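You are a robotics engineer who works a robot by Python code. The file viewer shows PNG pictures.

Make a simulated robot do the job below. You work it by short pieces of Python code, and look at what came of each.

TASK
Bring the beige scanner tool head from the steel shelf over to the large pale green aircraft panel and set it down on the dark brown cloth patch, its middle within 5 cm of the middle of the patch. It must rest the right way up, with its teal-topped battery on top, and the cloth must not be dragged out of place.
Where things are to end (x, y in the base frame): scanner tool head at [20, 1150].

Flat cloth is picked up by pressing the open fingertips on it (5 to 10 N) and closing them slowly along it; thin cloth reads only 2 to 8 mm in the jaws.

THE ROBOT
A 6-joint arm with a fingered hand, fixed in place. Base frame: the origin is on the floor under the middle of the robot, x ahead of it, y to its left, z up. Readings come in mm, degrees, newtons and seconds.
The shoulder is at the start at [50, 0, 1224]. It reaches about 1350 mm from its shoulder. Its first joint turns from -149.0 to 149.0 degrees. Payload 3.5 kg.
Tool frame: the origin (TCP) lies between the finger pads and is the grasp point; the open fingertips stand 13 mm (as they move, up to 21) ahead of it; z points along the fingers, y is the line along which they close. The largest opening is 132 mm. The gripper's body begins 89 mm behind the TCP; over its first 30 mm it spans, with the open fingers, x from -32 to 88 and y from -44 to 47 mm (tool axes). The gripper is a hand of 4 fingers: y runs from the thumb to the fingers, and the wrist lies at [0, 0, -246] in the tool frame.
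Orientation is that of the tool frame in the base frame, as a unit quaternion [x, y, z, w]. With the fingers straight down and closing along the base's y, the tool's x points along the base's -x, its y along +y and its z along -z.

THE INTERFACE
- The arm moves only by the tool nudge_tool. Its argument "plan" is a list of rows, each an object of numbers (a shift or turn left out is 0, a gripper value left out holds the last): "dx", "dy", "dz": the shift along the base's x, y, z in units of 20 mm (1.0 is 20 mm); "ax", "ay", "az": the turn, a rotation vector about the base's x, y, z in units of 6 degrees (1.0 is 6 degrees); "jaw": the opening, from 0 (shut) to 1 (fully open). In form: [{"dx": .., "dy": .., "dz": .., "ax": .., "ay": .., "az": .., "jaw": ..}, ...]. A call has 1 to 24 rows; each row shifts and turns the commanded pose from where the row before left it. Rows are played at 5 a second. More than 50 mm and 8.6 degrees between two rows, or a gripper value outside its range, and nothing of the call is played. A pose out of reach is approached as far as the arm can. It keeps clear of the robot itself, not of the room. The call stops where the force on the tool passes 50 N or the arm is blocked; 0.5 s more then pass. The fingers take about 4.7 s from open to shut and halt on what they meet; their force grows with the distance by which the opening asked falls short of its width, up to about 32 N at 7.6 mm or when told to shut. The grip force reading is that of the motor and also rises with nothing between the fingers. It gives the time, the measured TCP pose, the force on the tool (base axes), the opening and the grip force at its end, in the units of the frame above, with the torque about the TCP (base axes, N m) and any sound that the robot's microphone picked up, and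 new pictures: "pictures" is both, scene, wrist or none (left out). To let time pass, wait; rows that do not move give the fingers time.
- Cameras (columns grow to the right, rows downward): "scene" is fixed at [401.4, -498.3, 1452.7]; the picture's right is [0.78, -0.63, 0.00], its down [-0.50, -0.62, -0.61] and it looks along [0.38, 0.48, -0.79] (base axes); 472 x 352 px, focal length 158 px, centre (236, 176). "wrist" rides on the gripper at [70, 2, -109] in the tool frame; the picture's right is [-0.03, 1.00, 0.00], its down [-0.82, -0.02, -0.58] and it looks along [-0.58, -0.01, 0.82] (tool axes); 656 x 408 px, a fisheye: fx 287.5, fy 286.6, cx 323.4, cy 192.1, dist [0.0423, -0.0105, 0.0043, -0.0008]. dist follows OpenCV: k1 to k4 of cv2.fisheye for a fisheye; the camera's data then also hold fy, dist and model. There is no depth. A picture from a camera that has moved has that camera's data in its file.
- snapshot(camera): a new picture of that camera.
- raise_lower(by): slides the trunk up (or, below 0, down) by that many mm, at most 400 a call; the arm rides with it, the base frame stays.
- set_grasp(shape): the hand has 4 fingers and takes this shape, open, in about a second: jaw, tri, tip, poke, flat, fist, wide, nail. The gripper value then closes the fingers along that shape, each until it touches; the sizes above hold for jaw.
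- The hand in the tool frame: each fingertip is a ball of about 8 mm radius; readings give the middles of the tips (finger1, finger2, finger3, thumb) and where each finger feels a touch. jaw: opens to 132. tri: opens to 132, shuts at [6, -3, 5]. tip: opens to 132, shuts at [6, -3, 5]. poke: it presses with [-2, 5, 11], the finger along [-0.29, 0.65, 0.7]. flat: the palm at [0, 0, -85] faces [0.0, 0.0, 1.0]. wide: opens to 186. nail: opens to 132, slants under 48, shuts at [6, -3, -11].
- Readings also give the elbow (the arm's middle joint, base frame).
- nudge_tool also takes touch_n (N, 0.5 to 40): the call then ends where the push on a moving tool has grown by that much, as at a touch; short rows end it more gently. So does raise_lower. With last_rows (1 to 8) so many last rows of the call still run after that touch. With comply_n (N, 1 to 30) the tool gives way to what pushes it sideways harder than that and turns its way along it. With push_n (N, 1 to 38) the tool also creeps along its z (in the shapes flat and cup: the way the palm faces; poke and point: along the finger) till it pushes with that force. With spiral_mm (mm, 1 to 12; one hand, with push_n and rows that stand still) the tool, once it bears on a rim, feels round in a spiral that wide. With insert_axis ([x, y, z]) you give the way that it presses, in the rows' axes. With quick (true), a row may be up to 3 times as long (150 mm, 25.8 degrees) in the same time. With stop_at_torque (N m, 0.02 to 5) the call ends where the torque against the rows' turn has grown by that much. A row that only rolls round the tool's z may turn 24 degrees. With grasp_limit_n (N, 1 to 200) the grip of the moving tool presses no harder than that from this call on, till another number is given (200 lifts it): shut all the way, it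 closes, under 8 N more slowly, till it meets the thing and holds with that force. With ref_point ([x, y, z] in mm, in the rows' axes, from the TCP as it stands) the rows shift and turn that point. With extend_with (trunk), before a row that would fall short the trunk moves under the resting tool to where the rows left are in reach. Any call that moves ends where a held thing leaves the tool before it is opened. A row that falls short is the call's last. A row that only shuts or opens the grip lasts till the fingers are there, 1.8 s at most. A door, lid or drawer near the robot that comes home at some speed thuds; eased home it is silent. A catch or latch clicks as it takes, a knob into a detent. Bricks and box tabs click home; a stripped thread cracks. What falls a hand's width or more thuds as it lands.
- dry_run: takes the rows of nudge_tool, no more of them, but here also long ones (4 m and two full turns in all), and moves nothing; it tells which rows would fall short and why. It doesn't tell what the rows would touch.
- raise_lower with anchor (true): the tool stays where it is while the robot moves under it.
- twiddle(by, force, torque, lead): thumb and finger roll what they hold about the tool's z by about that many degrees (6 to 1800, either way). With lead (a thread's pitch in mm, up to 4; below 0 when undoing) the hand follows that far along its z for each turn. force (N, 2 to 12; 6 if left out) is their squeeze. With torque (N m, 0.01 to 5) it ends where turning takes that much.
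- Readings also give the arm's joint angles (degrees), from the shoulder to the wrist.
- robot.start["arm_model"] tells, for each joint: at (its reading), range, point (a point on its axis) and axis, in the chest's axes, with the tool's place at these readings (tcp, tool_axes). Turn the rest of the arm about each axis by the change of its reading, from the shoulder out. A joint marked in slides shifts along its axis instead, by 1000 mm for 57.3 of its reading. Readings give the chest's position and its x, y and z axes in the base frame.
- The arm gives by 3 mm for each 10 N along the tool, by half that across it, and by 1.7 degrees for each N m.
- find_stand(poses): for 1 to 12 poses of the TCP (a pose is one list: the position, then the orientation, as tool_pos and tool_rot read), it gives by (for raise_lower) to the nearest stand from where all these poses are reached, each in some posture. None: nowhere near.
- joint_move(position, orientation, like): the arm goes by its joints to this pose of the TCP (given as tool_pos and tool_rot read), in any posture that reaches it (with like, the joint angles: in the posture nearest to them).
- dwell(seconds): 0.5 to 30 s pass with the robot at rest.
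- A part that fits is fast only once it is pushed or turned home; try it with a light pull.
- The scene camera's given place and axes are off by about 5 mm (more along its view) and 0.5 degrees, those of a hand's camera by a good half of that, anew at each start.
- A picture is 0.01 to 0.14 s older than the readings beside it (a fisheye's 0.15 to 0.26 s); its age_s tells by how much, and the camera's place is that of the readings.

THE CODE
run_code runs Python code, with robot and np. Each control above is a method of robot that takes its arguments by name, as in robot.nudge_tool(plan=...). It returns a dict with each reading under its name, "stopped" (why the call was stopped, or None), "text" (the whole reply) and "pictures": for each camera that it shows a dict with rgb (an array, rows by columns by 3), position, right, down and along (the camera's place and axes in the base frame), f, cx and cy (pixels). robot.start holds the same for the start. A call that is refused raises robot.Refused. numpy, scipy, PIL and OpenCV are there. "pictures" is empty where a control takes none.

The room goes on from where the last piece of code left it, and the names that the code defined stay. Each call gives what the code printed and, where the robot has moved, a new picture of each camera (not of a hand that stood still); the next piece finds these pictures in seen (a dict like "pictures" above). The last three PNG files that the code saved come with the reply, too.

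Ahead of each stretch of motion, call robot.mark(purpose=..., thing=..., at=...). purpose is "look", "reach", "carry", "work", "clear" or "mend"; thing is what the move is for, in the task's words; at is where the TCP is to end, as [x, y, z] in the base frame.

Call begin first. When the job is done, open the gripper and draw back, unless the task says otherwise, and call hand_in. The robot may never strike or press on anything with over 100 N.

Request:
begin()

```text
The code runs in /workdir/runs/start0.
t: 0.0
tool_pos: [496.5, 471.2, 977.7]
tool_rot: [0.0, 1.0, 0.0, 0.001]
contact_force: [0.1, -0.1, 0.1]
wrist_torque: [0.02, -0.02, 0.01]
grip_width: 132.0
gripper_force: 0.2
shape: jaw
fingertips: [[18.3, 74.3, 5.3], [-17.4, 74.0, 4.6], [-18.5, -74.1, 5.0], [18.3, -74.0, 4.5]]
joint angles: [-46.5, 0.0, 4.9, 4.8, 0.0, -90.0, -43.5]
elbow: [426.0, 400.1, 1224.6]
trunk travel left (down, up): [-889.0, 81.0]
chest position: [-0.5, -0.5, 1224.2]
chest axes: [[1.0, 0.0, 0.0], [0.0, 1.0, 0.0], [0.0, 0.0, 1.0]]
at 0 s; pictures: scene, wrist
```

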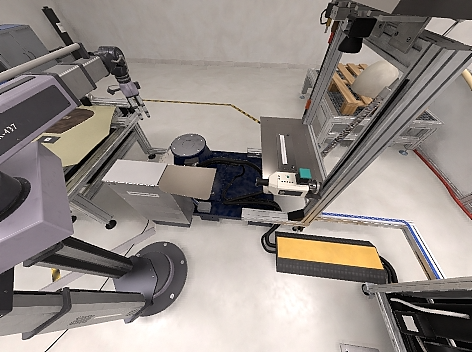

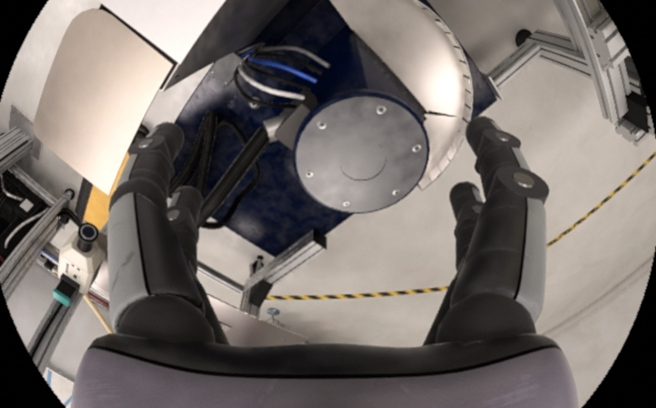

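```python
import numpy as np, cv2
from PIL import Image
s=robot.start
print(s.keys())
for k,v in s.items():
    if k not in('pictures','text'): print(k,v)
for c,p in s['pictures'].items():
    print(c,{k:v for k,v in p.items() if k!='rgb'})
sc=s['pictures']['scene']['rgb']; wr=s['pictures']['wrist']['rgb']
Image.fromarray(sc).resize((472*3,352*3),Image.LANCZOS).save('sc.png')
Image.fromarray(sc[140:220,240:340]).resize((1200,960),Image.BICUBIC).save('sc_c.png')
Image.fromarray(wr).resize((656*2,408*2),Image.LANCZOS).save('wr.png')
```

```text
dict_keys(['stopped', 'text', 't', 'tool_pos', 'tool_rot', 'contact_force', 'wrist_torque', 'grip_width', 'gripper_force', 'shape', 'fingertips', 'joint angles', 'elbow', 'trunk travel left (down, up)', 'chest position', 'chest axes', 'pictures', 'arm_model'])
stopped None
t 0.0
tool_pos [496.5, 471.2, 977.7]
tool_rot [0.0, 1.0, 0.0, 0.001]
contact_force [0.1, -0.1, 0.1]
wrist_torque [0.02, -0.02, 0.01]
grip_width 132.0
gripper_force 0.2
shape jaw
fingertips [[18.3, 74.3, 5.3], [-17.4, 74.0, 4.6], [-18.5, -74.1, 5.0], [18.3, -74.0, 4.5]]
joint angles [-46.5, 0.0, 4.9, 4.8, 0.0, -90.0, -43.5]
elbow [426.0, 400.1, 1224.6]
trunk travel left (down, up) [-889.0, 81.0]
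chest position [-0.5, -0.5, 1224.2]
chest axes [[1.0, 0.0, 0.0], [0.0, 1.0, 0.0], [0.0, 0.0, 1.0]]
arm_model {'at': [-46.5, 0.0, 4.89, 4.79, -0.01, -90.0, -43.5], 'range': [[-147.0, 147.0], [0.0, 0.0], [0.0, 18.0], [0.0, 18.0], [-164.0, 164.0], [-115.0, 115.0], [-172.0, 172.0]], 'point': [[50.0, 0.0, -110.0], [50.0, 0.0, 0.0], [356.6, 323.1, 0.0], [427.9, 398.3, 0.0], [427.9, 398.3, 0.0], [496.8, 470.8, 0.0], [496.8, 470.8, -65.0]], 'axis': [[0.0, 0.0, -1.0], [0.0, 0.0, 0.0], [0.6883, 0.7254, 0.0], [0.6883, 0.7254, 0.0], [0.6883, 0.7254, 0.0], [0.7254, -0.6883, 0.0001], [0.0, -0.0001, -1.0]], 'slides': [False, False, True, True, False, False, False], 'tcp': [496.8, 470.8, -246.3], 'tool_axes': [[-1.0, 0.0, 0.0], [0.0, 1.0, -0.0001], [0.0, -0.0001, -1.0]]}
scene {'position': array([ 401.4, -498.3, 1452.7]), 'right': array([ 0.7801, -0.6256,  0.    ]), 'down': array([-0.4951, -0.6174, -0.6113]), 'along': array([ 0.3824,  0.4769, -0.7914]), 'f': 158.2, 'cx': 236.0, 'cy': 176.0, 'age_s': 0.082}
wrist {'position': array([ 427.6,  472.4, 1086.6]), 'right': array([ 2.510e-02,  9.997e-01, -2.000e-04]), 'down': array([ 0.816 , -0.0204,  0.5776]), 'along': array([ 0.5774, -0.0147, -0.8163]), 'f': 287.5, 'cx': 323.4, 'cy': 192.1, 'fy': 286.6, 'dist': array([ 0.0423, -0.0105,  0.0043, -0.0008]), 'model': 'fisheye', 'age_s': 0.246}
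at 0 s; pictures: sc.png, sc_c.png, wr.png
```

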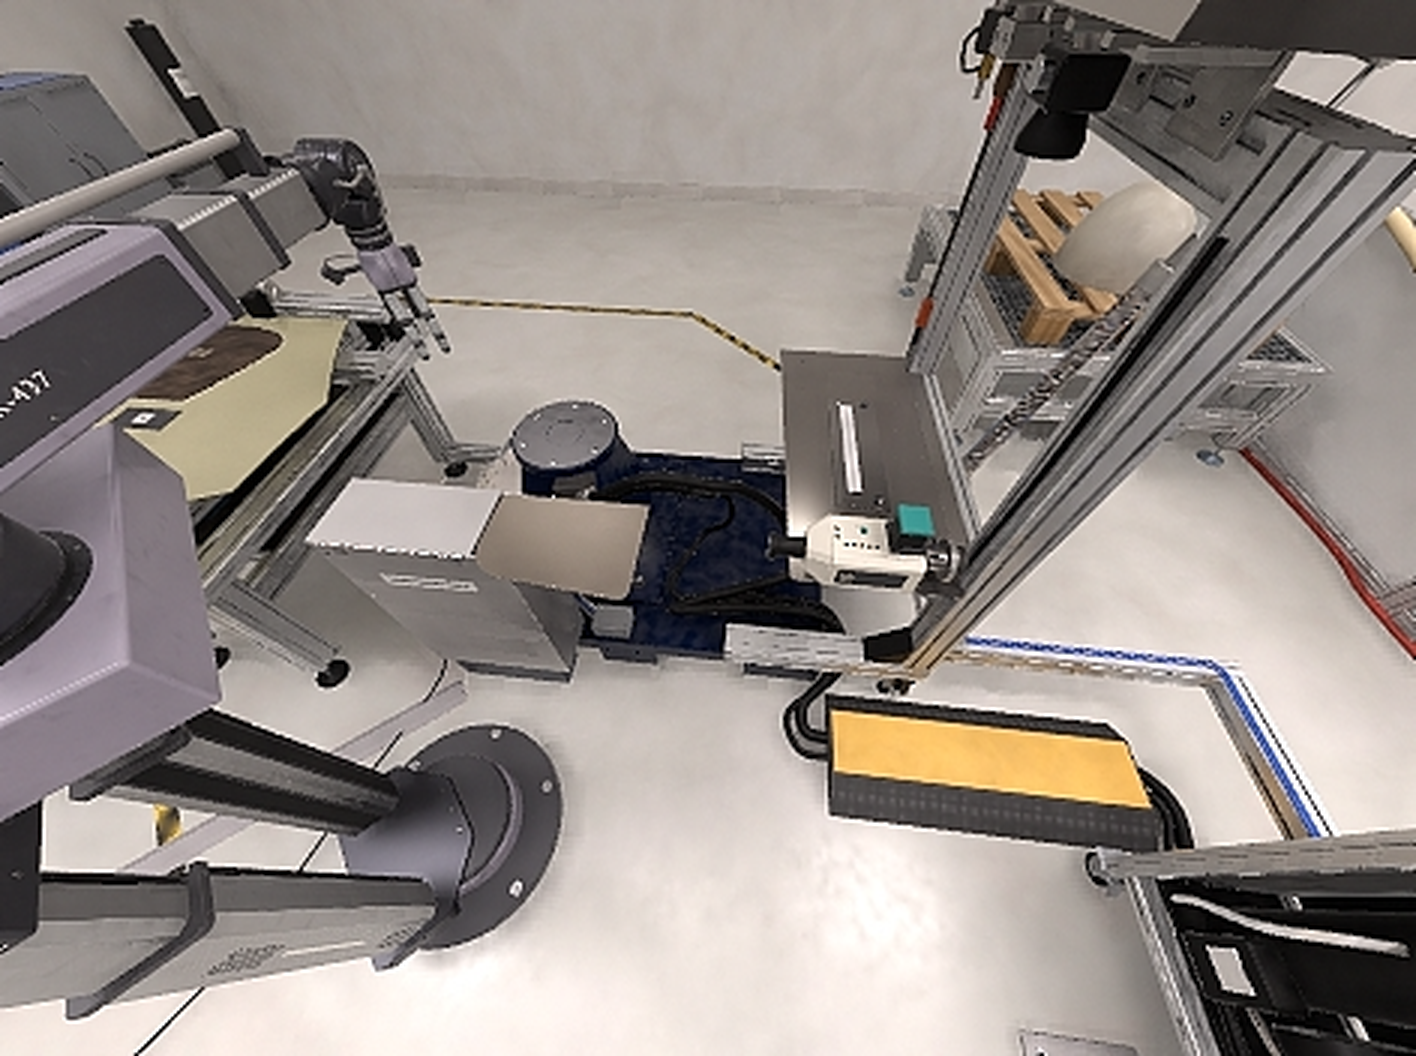

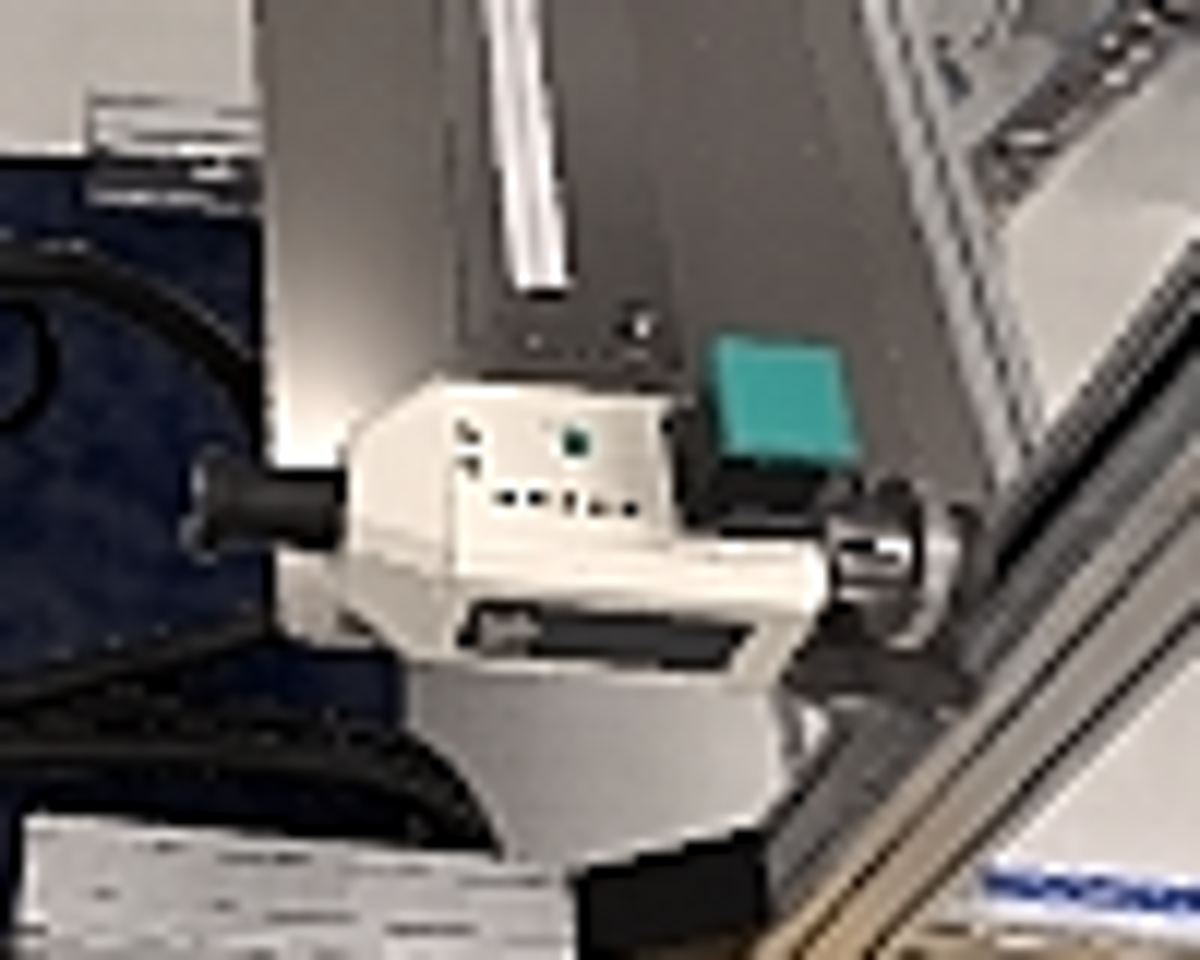

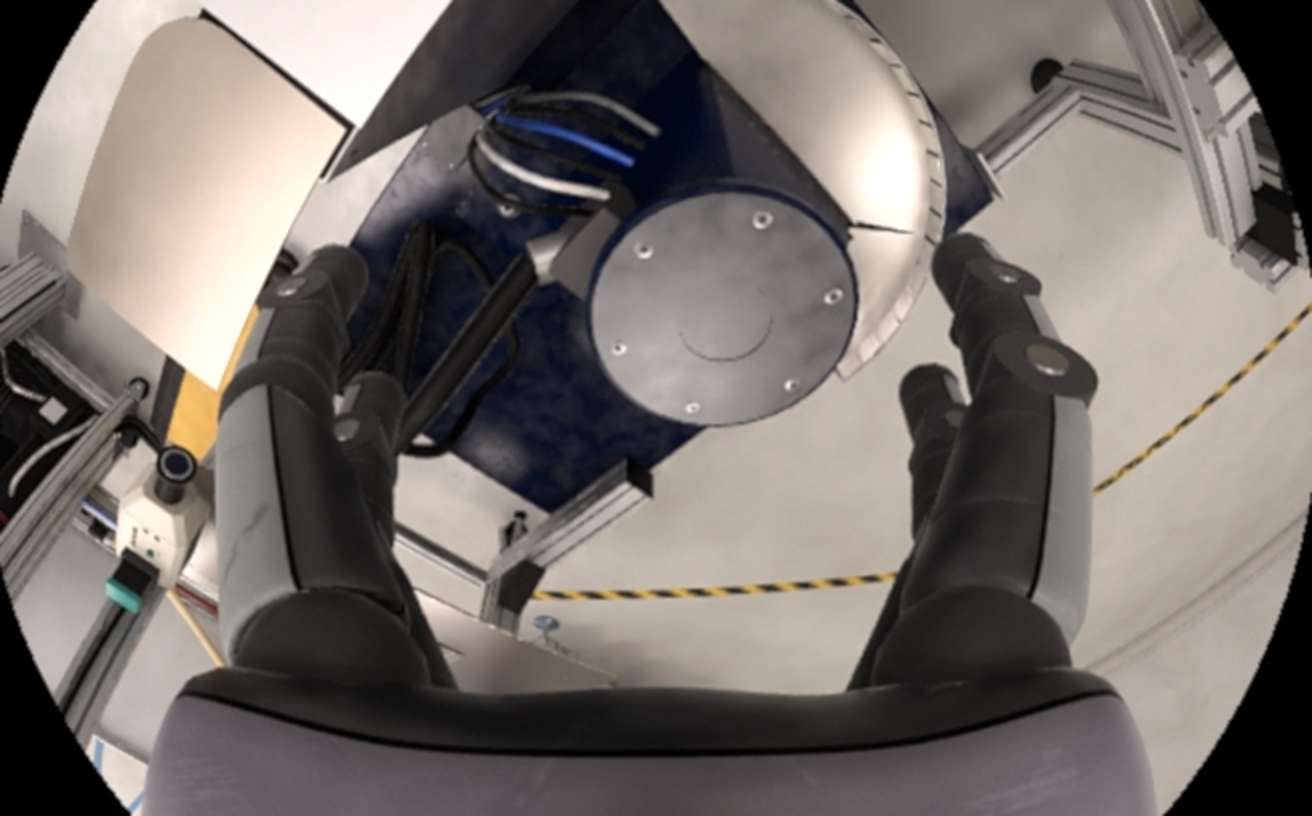

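```python
def ray(p,u,v):
    if p.get('model')=='fisheye':
        K=np.array([[p['f'],0,p['cx']],[0,p['fy'],p['cy']],[0,0,1.]])
        x=(u-p['cx'])/p['f']; y=(v-p['cy'])/p['fy']
        td=np.hypot(x,y); th=td; k=p['dist']
        for _ in range(20):
            th=td/(1+k[0]*th**2+k[1]*th**4+k[2]*th**6+k[3]*th**8)
        d=np.array([x/max(td,1e-9)*np.sin(th),y/max(td,1e-9)*np.sin(th),np.cos(th)])
    else:
        d=np.array([(u-p['cx'])/p['f'],(v-p['cy'])/p['f'],1.])
    w=d[0]*np.array(p['right'])+d[1]*np.array(p['down'])+d[2]*np.array(p['along'])
    return np.array(p['position'],float),w/np.linalg.norm(w)
def proj(p,X):
    d=np.array(X,float)-p['position']; x,y,z=d@p['right'],d@p['down'],d@p['along']
    if p.get('model')=='fisheye':
        r=np.hypot(x,y); th=np.arctan2(r,z); k=p['dist']
        td=th*(1+k[0]*th**2+k[1]*th**4+k[2]*th**6+k[3]*th**8)
        return np.array([p['cx']+p['f']*td*x/max(r,1e-9),p['cy']+p['fy']*td*y/max(r,1e-9)])
    return np.array([p['cx']+p['f']*x/z,p['cy']+p['f']*y/z])
def tri(obs):
    A=np.zeros((3,3));b=np.zeros(3);rs=[]
    for p,u,v in obs:
        o,d=ray(p,u,v);M=np.eye(3)-np.outer(d,d);A+=M;b+=M@o;rs.append((o,d))
    X=np.linalg.solve(A,b)
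    return X.round(1),[round(float(np.linalg.norm(np.cross(X-o,d))),1) for o,d in rs]
def onz(p,u,v,z):
    o,d=ray(p,u,v);return (o+d*(z-o[2])/d[2]).round(1)
def avg(cam,n=8):
    ps=[robot.snapshot(camera=cam)['pictures'][cam] for _ in range(n)]
    p=dict(ps[-1]);p['rgb']=np.mean([q['rgb'].astype(float) for q in ps],0).round().astype(np.uint8);return p
def crop(p,box,k,name,grid=10,pts=(),gamma=1):
    x0,y0,x1,y1=box
    im=p['rgb'][y0:y1,x0:x1]
    if gamma!=1: im=(255*(im/255.)**gamma).astype(np.uint8)
    im=cv2.resize(im,None,fx=k,fy=k,interpolation=cv2.INTER_CUBIC).copy()
    if grid:
        for x in range((x0+grid-1)//grid*grid,x1,grid):
            X=int((x-x0+.5)*k);cv2.line(im,(X,0),(X,8),(255,0,0),1);cv2.putText(im,str(x),(X-12,20),0,.4,(255,0,0),1)
            for y in range((y0+grid-1)//grid*grid,y1,grid):
                cv2.circle(im,(X,int((y-y0+.5)*k)),1,(255,0,0),-1)
        for y in range((y0+grid-1)//grid*grid,y1,grid):
            Y=int((y-y0+.5)*k);cv2.line(im,(0,Y),(8,Y),(255,0,0),1);cv2.putText(im,str(y),(10,Y+4),0,.4,(255,0,0),1)
    for X in pts:
        u,v=proj(p,X);cv2.circle(im,(int((u-x0+.5)*k),int((v-y0+.5)*k)),4,(0,255,0),1)
    Image.fromarray(im).save(name)
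S0=avg('scene');W0=avg('wrist')
crop(S0,(245,155,335,210),14,'a.png',5)
crop(W0,(35,205,125,320),10,'b.png',5)
crop(S0,(20,85,160,185),9,'c.png',10)
```

```text
at 0 s; pictures: a.png, b.png, c.png
```

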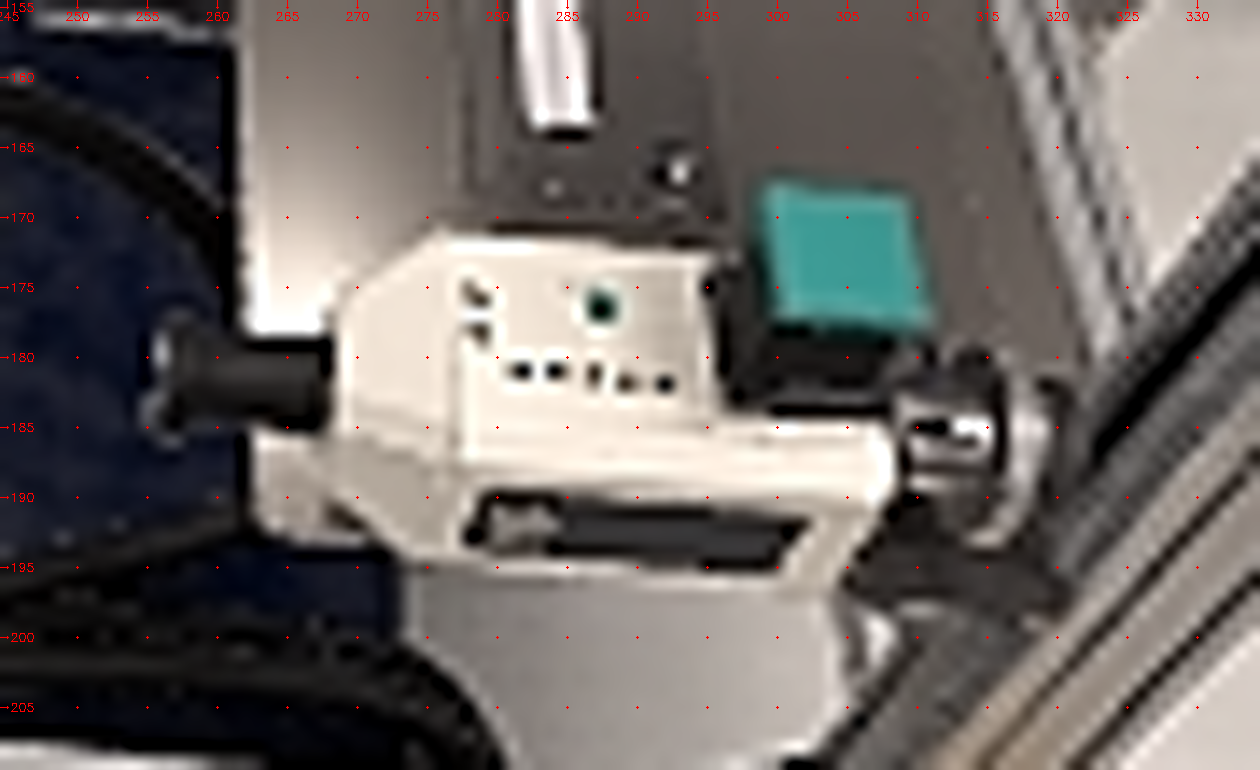

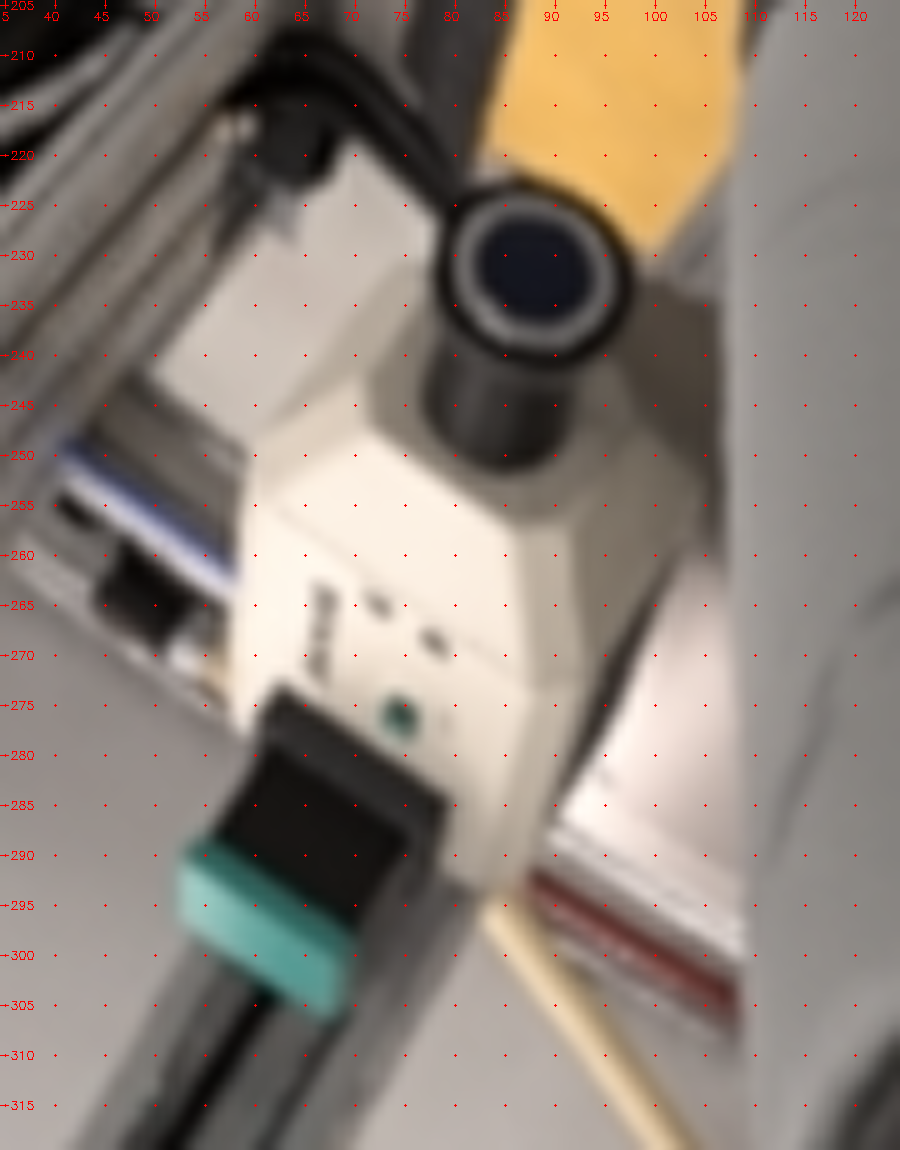

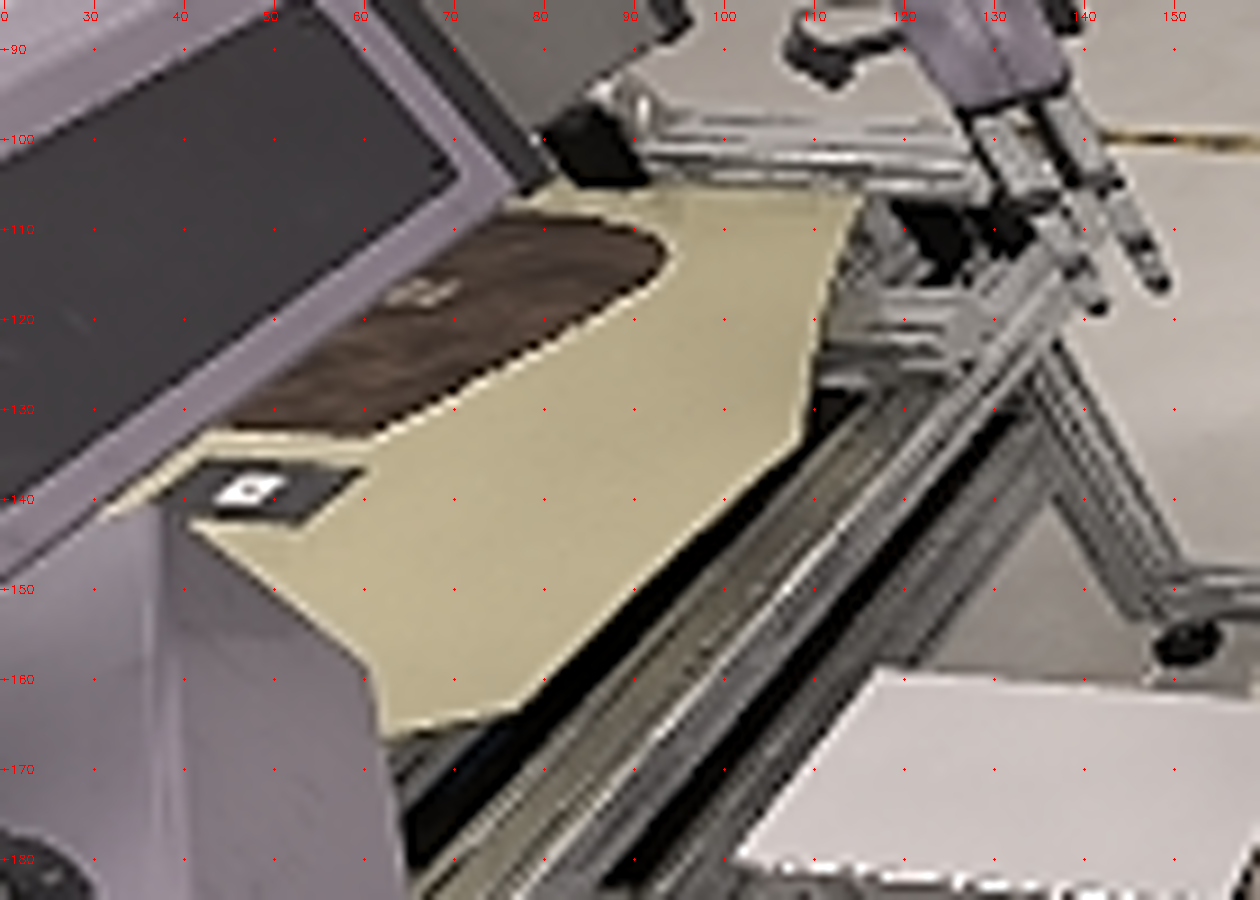

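```python
F={'btn':((287.3,176.3),(74.5,276)),'lens':((255.8,181.7),(87.8,231.7)),'teal_c':((304.8,173),(60.5,298.3)),
'teal_fl_far':((299,167.5),(69.5,300.5)),'teal_fl_near':((300.2,177),(52.8,290.3)),
'led1':((278.4,175.5),(77.8,268.8)),'led2':((278.6,178.3),(72.3,265)),'shoulder_far':((276.3,171.8),(87.5,271.5)),'nose_far':((268.8,176),(86,257))}
for k,(a,b) in F.items(): print(k,tri([(S0,*a),(W0,*b)]))
for z in range(500,1000,50): print(z,proj(S0,[20,1150,z]).round(1), onz(S0,66,117,z))
```

```text
btn (array([ 967.2, -254. ,  731.8]), [9.0, 9.0])
lens (array([ 836.5, -140.8,  674.3]), [6.4, 6.4])
teal_c (array([1012.2, -317.6,  790.3]), [7.6, 7.6])
teal_fl_far (array([1016. , -275.3,  790.6]), [10.1, 10.1])
teal_fl_near (array([ 972.2, -318.6,  790.7]), [6.5, 6.5])
led1 (array([ 935.6, -216.3,  727.1]), [8.9, 8.9])
led2 (array([ 921.9, -230.3,  726.7]), [8.6, 8.6])
shoulder_far (array([ 949.4, -188.3,  722.1]), [9.8, 9.8])
nose_far (array([ 905.4, -174.2,  705. ]), [8.5, 8.5])
500 [ 85.2 148. ] [ -57.3 1834.2  500. ]
550 [ 80.8 143.6] [ -33.2 1711.8  550. ]
600 [ 76.2 139. ] [  -9.1 1589.4  600. ]
650 [ 71.2 134.1] [  15. 1467.  650.]
700 [ 65.9 128.8] [  39.  1344.5  700. ]
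750 [ 60.3 123.2] [  63.1 1222.1  750. ]
800 [ 54.3 117.2] [  87.2 1099.7  800. ]
850 [ 47.9 110.8] [111.2 977.3 850. ]
900 [ 40.9 103.9] [135.3 854.9 900. ]
950 [33.5 96.5] [159.4 732.5 950. ]
at 0 s; pictures: none, as the robot has not moved
```

```python
for n,(u,v,z) in {'top front far':(276.3,171.8,728),'top front near':(277.3,185.5,728),'cham front near':(277.3,188,718),'top rear near':(307.5,187,728),'rear cham near':(307.5,190,718),
'bot near rear':(303,197,625),'bot near front':(273.5,195,625),'flange':(319,186,675),'teal1':(299,167.5,790),'teal2':(309,168.3,790),'teal3':(311,177.7,790),'teal4':(300.2,177,790),
'shelf fl':(260.3,117,625),'shelf fr':(303,119.5,625),'shelf nl':(262.3,192.5,625),'shelf r':(322,180,625)}.items(): print(n,onz(S0,u,v,z))
crop(S0,(236,0,472,240),5,'a.png',20)
crop(S0,(90,110,280,240),6,'b.png',20)
crop(W0,(0,150,330,408),4,'c.png',20)
```

```text
top front far [ 957.  -186.1  728. ]
top front near [ 888.3 -256.3  728. ]
cham front near [ 882.4 -264.4  718. ]
top rear near [1010.2 -366.9  728. ]
rear cham near [1002.  -377.1  718. ]
bot near rear [1015.2 -375.   625. ]
bot near front [ 887.5 -254.8  625. ]
flange [1113.8 -395.6  675. ]
teal1 [1030.1 -270.3  790. ]
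teal2 [1068.3 -308.4  790. ]
teal3 [1021.7 -354.1  790. ]
teal4 [ 981.3 -315.7  790. ]
shelf fl [1410.5  399.4  625. ]
shelf fr [1686.3  126.3  625. ]
shelf nl [ 847.1 -199.7  625. ]
shelf r [1215.9 -374.   625. ]
at 0 s; pictures: a.png, b.png, c.png
```

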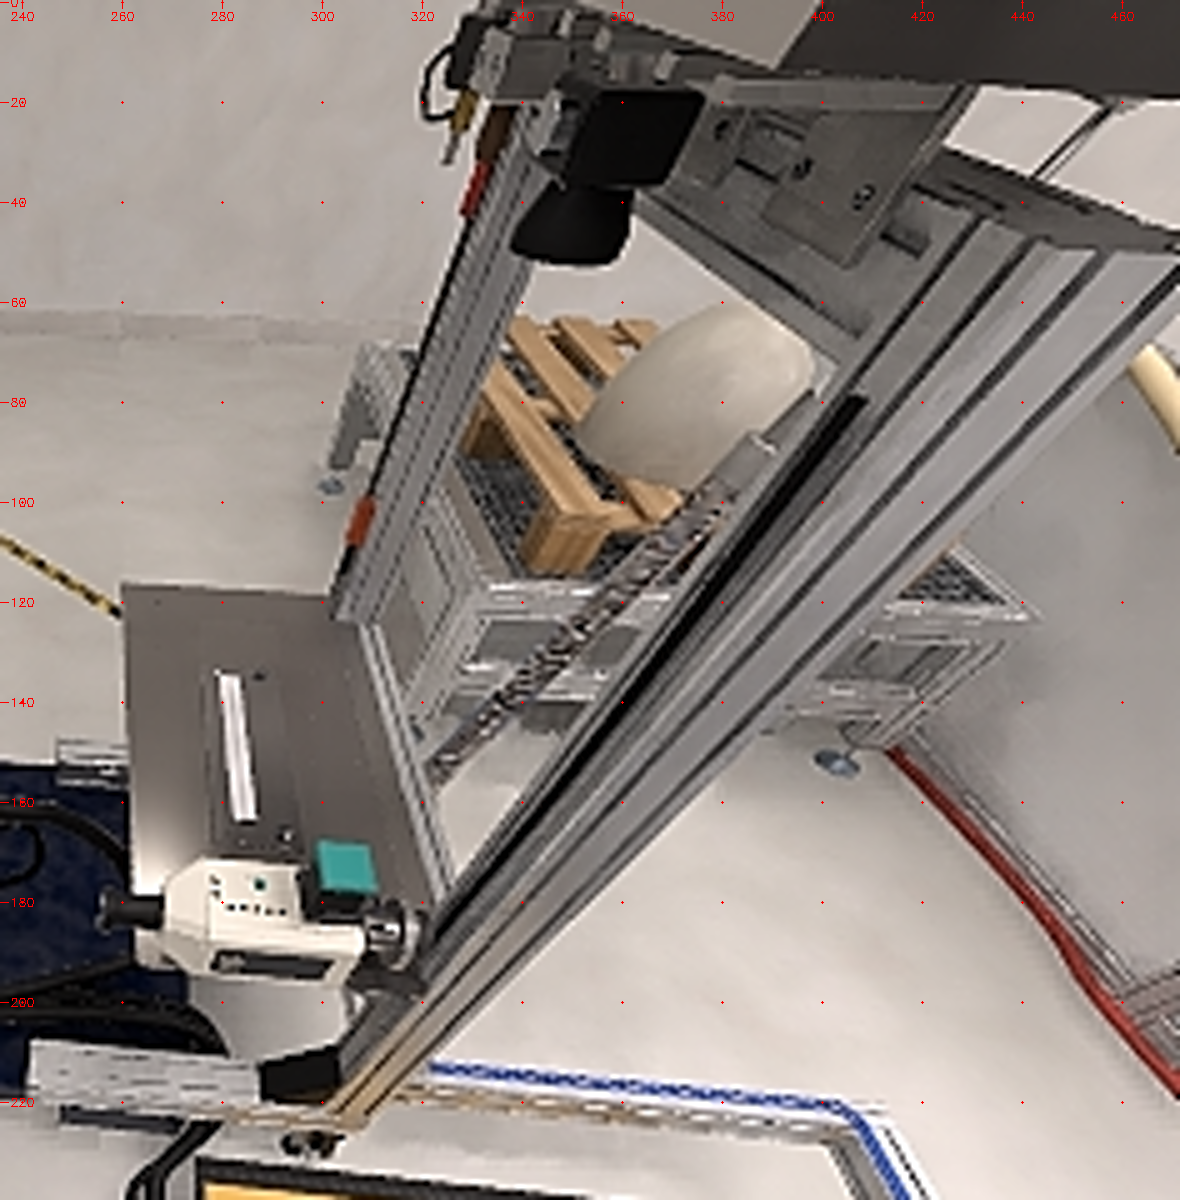

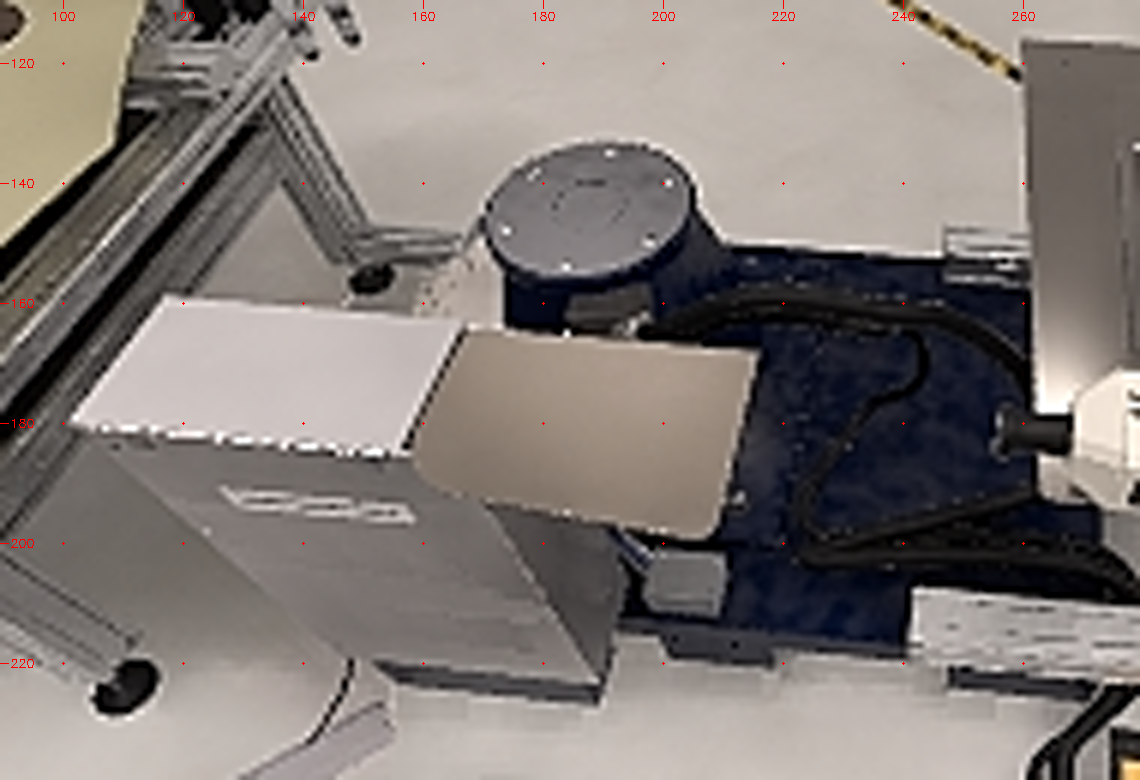

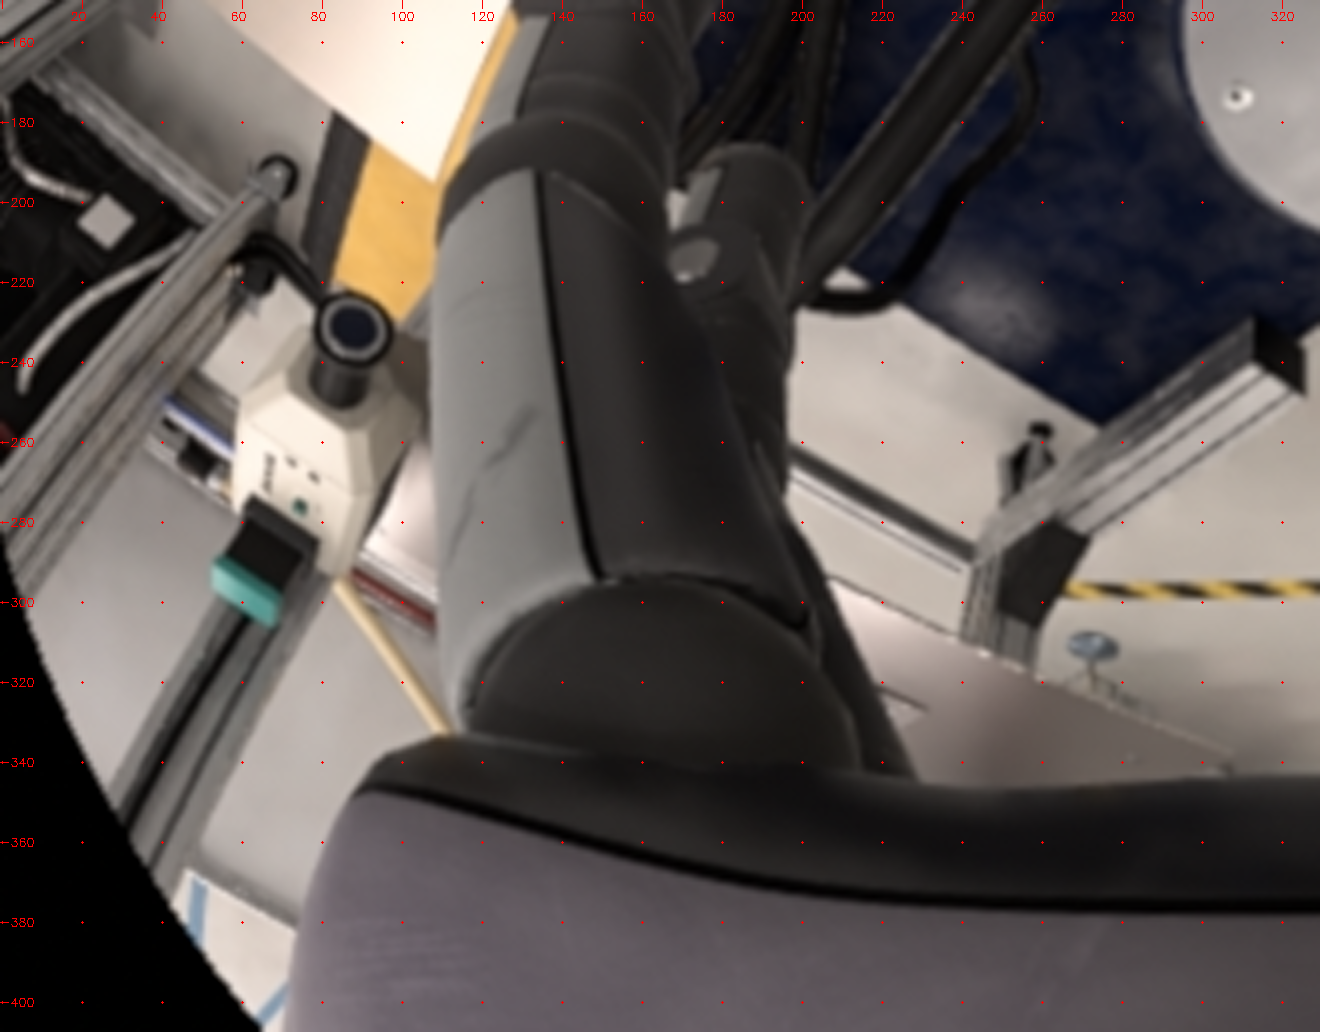

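```python
F={'cab corner':((167,164),(176,64)),'tray far':((215.5,168),(108,195)),'cab near':((157,185.5),(102,10)),'disc':((188,144),(362,155))}
for k,(a,b) in F.items(): print(k,tri([(S0,*a),(W0,*b)]))
for pl in ([{'dz':-1}],[{'dz':-2}],[{'dz':-2}]*3,[{'dz':-10}],[{'dx':20,'dy':-30}],[{'dx':20,'dy':-30,'az':-7.5}]):
    print(pl, robot.dry_run(plan=pl)['text'])
```

```text
cab corner (array([475.8, 278.4, 725.8]), [3.3, 3.3])
tray far (array([687. ,  61.3, 726.2]), [6.6, 6.6])
cab near (array([370.5, 168.5, 718.3]), [1.8, 1.8])
disc (array([717.1, 546.9, 564.6]), [10.8, 10.8])
[{'dz': -1}] would fall short: row 1 (row 1: the arm can't take that pose from this posture; short by 20.0 mm and 0.0 degrees; no clear posture reaches the last pose from here; with extend_with the robot looks for a place from which the rows are in reach)
fingertips at the last pose, as now bent (base frame): [[479.0, 545.0, 952.0], [515.0, 545.0, 952.0], [515.0, 397.0, 952.0], [479.0, 397.0, 952.0]]
[{'dz': -2}] would fall short: row 1 (row 1: the arm can't take that pose from this posture; short by 40.0 mm and 0.0 degrees; no clear posture reaches the last pose from here; with extend_with the robot looks for a place from which the rows are in reach)
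fingertips at the last pose, as now bent (base frame): [[479.0, 545.0, 932.0], [515.0, 545.0, 932.0], [515.0, 397.0, 932.0], [479.0, 397.0, 932.0]]
[{'dz': -2}, {'dz': -2}, {'dz': -2}] would fall short: row 1, 2, 3 (row 1: the arm can't take that pose from this posture; short by 40.0 mm and 0.0 degrees; no clear posture reaches the last pose from here; with extend_with the robot looks for a place from which the rows are in reach)
fingertips at the last pose, as now bent (base frame): [[479.0, 545.0, 852.0], [515.0, 545.0, 852.0], [515.0, 397.0, 852.0], [479.0, 397.0, 852.0]]
[{'dz': -10}] would fall short: row 1 (row 1: the arm can't take that pose from this posture; short by 200.0 mm and 0.0 degrees; the last pose is in reach with the trunk moved by -200.0 mm; with extend_with the robot looks for a place from which the rows are in reach)
fingertips at the last pose, as now bent (base frame): [[479.0, 545.0, 772.0], [515.0, 545.0, 772.0], [515.0, 397.0, 772.0], [479.0, 397.0, 772.0]]
[{'dx': 20, 'dy': -30}] every row is in reach
fingertips at the last pose, as now bent (base frame): [[879.0, -55.0, 972.0], [915.0, -55.0, 972.0], [915.0, -203.0, 972.0], [879.0, -203.0, 972.0]]
[{'dx': 20, 'dy': -30, 'az': -7.5}] every row is in reach
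fingertips at the last pose, as now bent (base frame): [[936.0, -64.0, 972.0], [962.0, -90.0, 972.0], [857.0, -194.0, 972.0], [832.0, -169.0, 972.0]]
at 0 s; pictures: scene, wrist
```

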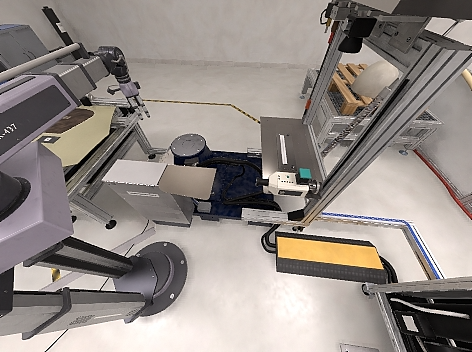

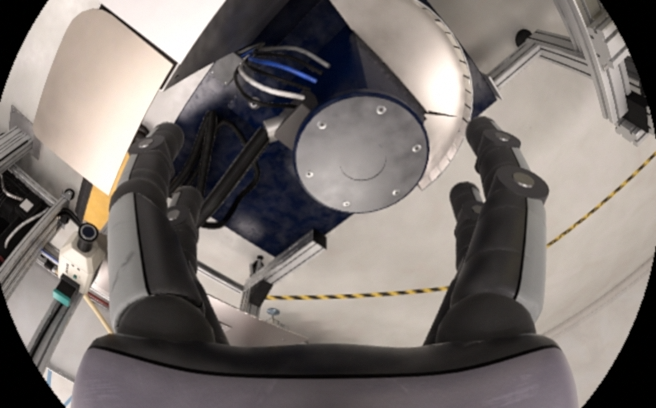

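```python
def near_xy(p,u,v,xy):
    o,d=ray(p,u,v);t=((np.array(xy)-o[:2])@d[:2])/(d[:2]@d[:2]);return (o+t*d).round(0)
print('wrist top',near_xy(S0,110,46.5,(497,471)),'tube end',near_xy(S0,79,42,(380,350)))
for uv in [(350,52),(338,47),(376,20),(369,36),(325,32),(405,53),(395,14),(470,19)]:
    o,d=ray(S0,*uv);print(uv,[ (o+d*(c-(o[0]-o[1]))/(d[0]-d[1])).round(0).tolist() for c in (1250,1350,1450,1550)])
a=onz(W0,59,254.5,725);b=onz(W0,87.5,271.5,725);c=onz(W0,93,272,713);print(a,b,c,np.linalg.norm(a-b))
print('housing',[onz(S0,*uv,1090) for uv in [(38,141),(61,160),(72,232),(55,222)]])
print('cab',[onz(S0,*uv,722) for uv in [(101.5,180),(117,158.5),(157,185.5),(208,199)]])
```

```text
wrist top [ 510.  470. 1262.] tube end [ 416.  349. 1310.]
(350, 52) [[969.0, -281.0, 1320.0], [1131.0, -219.0, 1282.0], [1293.0, -157.0, 1244.0], [1455.0, -95.0, 1206.0]]
(338, 47) [[1036.0, -214.0, 1309.0], [1217.0, -133.0, 1267.0], [1398.0, -52.0, 1226.0], [1579.0, 29.0, 1185.0]]
(376, 20) [[933.0, -317.0, 1388.0], [1085.0, -265.0, 1370.0], [1236.0, -214.0, 1352.0], [1388.0, -162.0, 1333.0]]
(369, 36) [[930.0, -320.0, 1363.0], [1080.0, -270.0, 1338.0], [1231.0, -219.0, 1312.0], [1382.0, -168.0, 1286.0]]
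(325, 32) [[1163.0, -87.0, 1312.0], [1380.0, 30.0, 1272.0], [1598.0, 148.0, 1232.0], [1815.0, 265.0, 1191.0]]
(405, 53) [[829.0, -421.0, 1368.0], [951.0, -399.0, 1344.0], [1073.0, -377.0, 1320.0], [1195.0, -355.0, 1296.0]]
(395, 14) [[893.0, -357.0, 1404.0], [1033.0, -317.0, 1390.0], [1173.0, -277.0, 1376.0], [1314.0, -236.0, 1363.0]]
(470, 19) [[783.0, -467.0, 1418.0], [891.0, -459.0, 1408.0], [1000.0, -450.0, 1398.0], [1109.0, -441.0, 1388.0]]
[ 872.9 -254.5  725. ] [ 929.4 -173.9  725. ] [ 944.5 -170.8  713. ] 98.4307370692712
housing [array([ 133.6,  273.6, 1090. ]), array([ 187.4,  113.9, 1090. ]), array([ 184.9, -171.9, 1090. ]), array([ 156.6, -119.1, 1090. ])]
cab [array([135.7, 401.1, 722. ]), array([250.3, 527.2, 722. ]), array([368.9, 165.4, 722. ]), array([544.5, -85. , 722. ])]
at 0 s; pictures: none, as the robot has not moved
```

```python
from scipy.spatial.transform import Rotation as Rot
def prof(n,ramp=4):
    w=np.array([min(1,(i+.7)/ramp,(n-1-i+.7)/ramp) for i in range(n)]);return w/w.sum()
def line(d,az=0,n=10,ramp=4,**kw):
    return [dict(dx=float(d[0]*f/20),dy=float(d[1]*f/20),az=float(az*f/6),**kw) for f in prof(n,ramp)]
def show(r):
    print(r['text'])
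cur=np.array(robot.start['tool_pos']);T=np.array([955,-248,cur[2]])
pl=line(T-cur,-45,22)
print(max(np.hypot(r['dx'],r['dy'])*20 for r in pl),robot.dry_run(plan=pl)['text'])
robot.mark(purpose='reach',thing='scanner tool head',at=T.tolist())
robot.set_grasp(shape='wide')
r=robot.nudge_tool(plan=pl);show(r)
S1=avg('scene');W1=avg('wrist')
crop(W1,(200,60,460,330),4,'a.png',10)
crop(S1,(0,70,160,200),8,'b.png',10)
```

```text
46.35429569058032 every row is in reach
fingertips at the last pose, as now bent (base frame): [[995.0, -184.0, 972.0], [1020.0, -209.0, 972.0], [915.0, -314.0, 972.0], [890.0, -288.0, 972.0]]
t: 5.8
tool_pos: [955.0, -248.7, 977.5]
tool_rot: [0.383, 0.924, 0.002, -0.002]
contact_force: [-0.1, 0.5, 0.6]
wrist_torque: [-0.02, -0.01, -0.01]
grip_width: 185.1
gripper_force: 0.1
shape: wide
fingertips: [[18.2, 102.0, -12.2], [-17.9, 101.6, -11.7], [-17.6, -102.2, -11.8], [17.7, -100.2, -14.6]]
joint angles: [15.4, 0.0, 13.2, 13.1, 0.2, -90.1, -60.4]
elbow: [860.2, -222.1, 1224.6]
joints allow a turn about the tool's z of: [230.0, -110.0]
trunk travel left (down, up): [-889.0, 81.0]
chest position: [-0.5, -0.5, 1224.2]
chest axes: [[1.0, 0.0, 0.0], [0.0, 1.0, 0.0], [0.0, 0.0, 1.0]]
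at 6 s; pictures: scene, wrist, a.png, b.png
```

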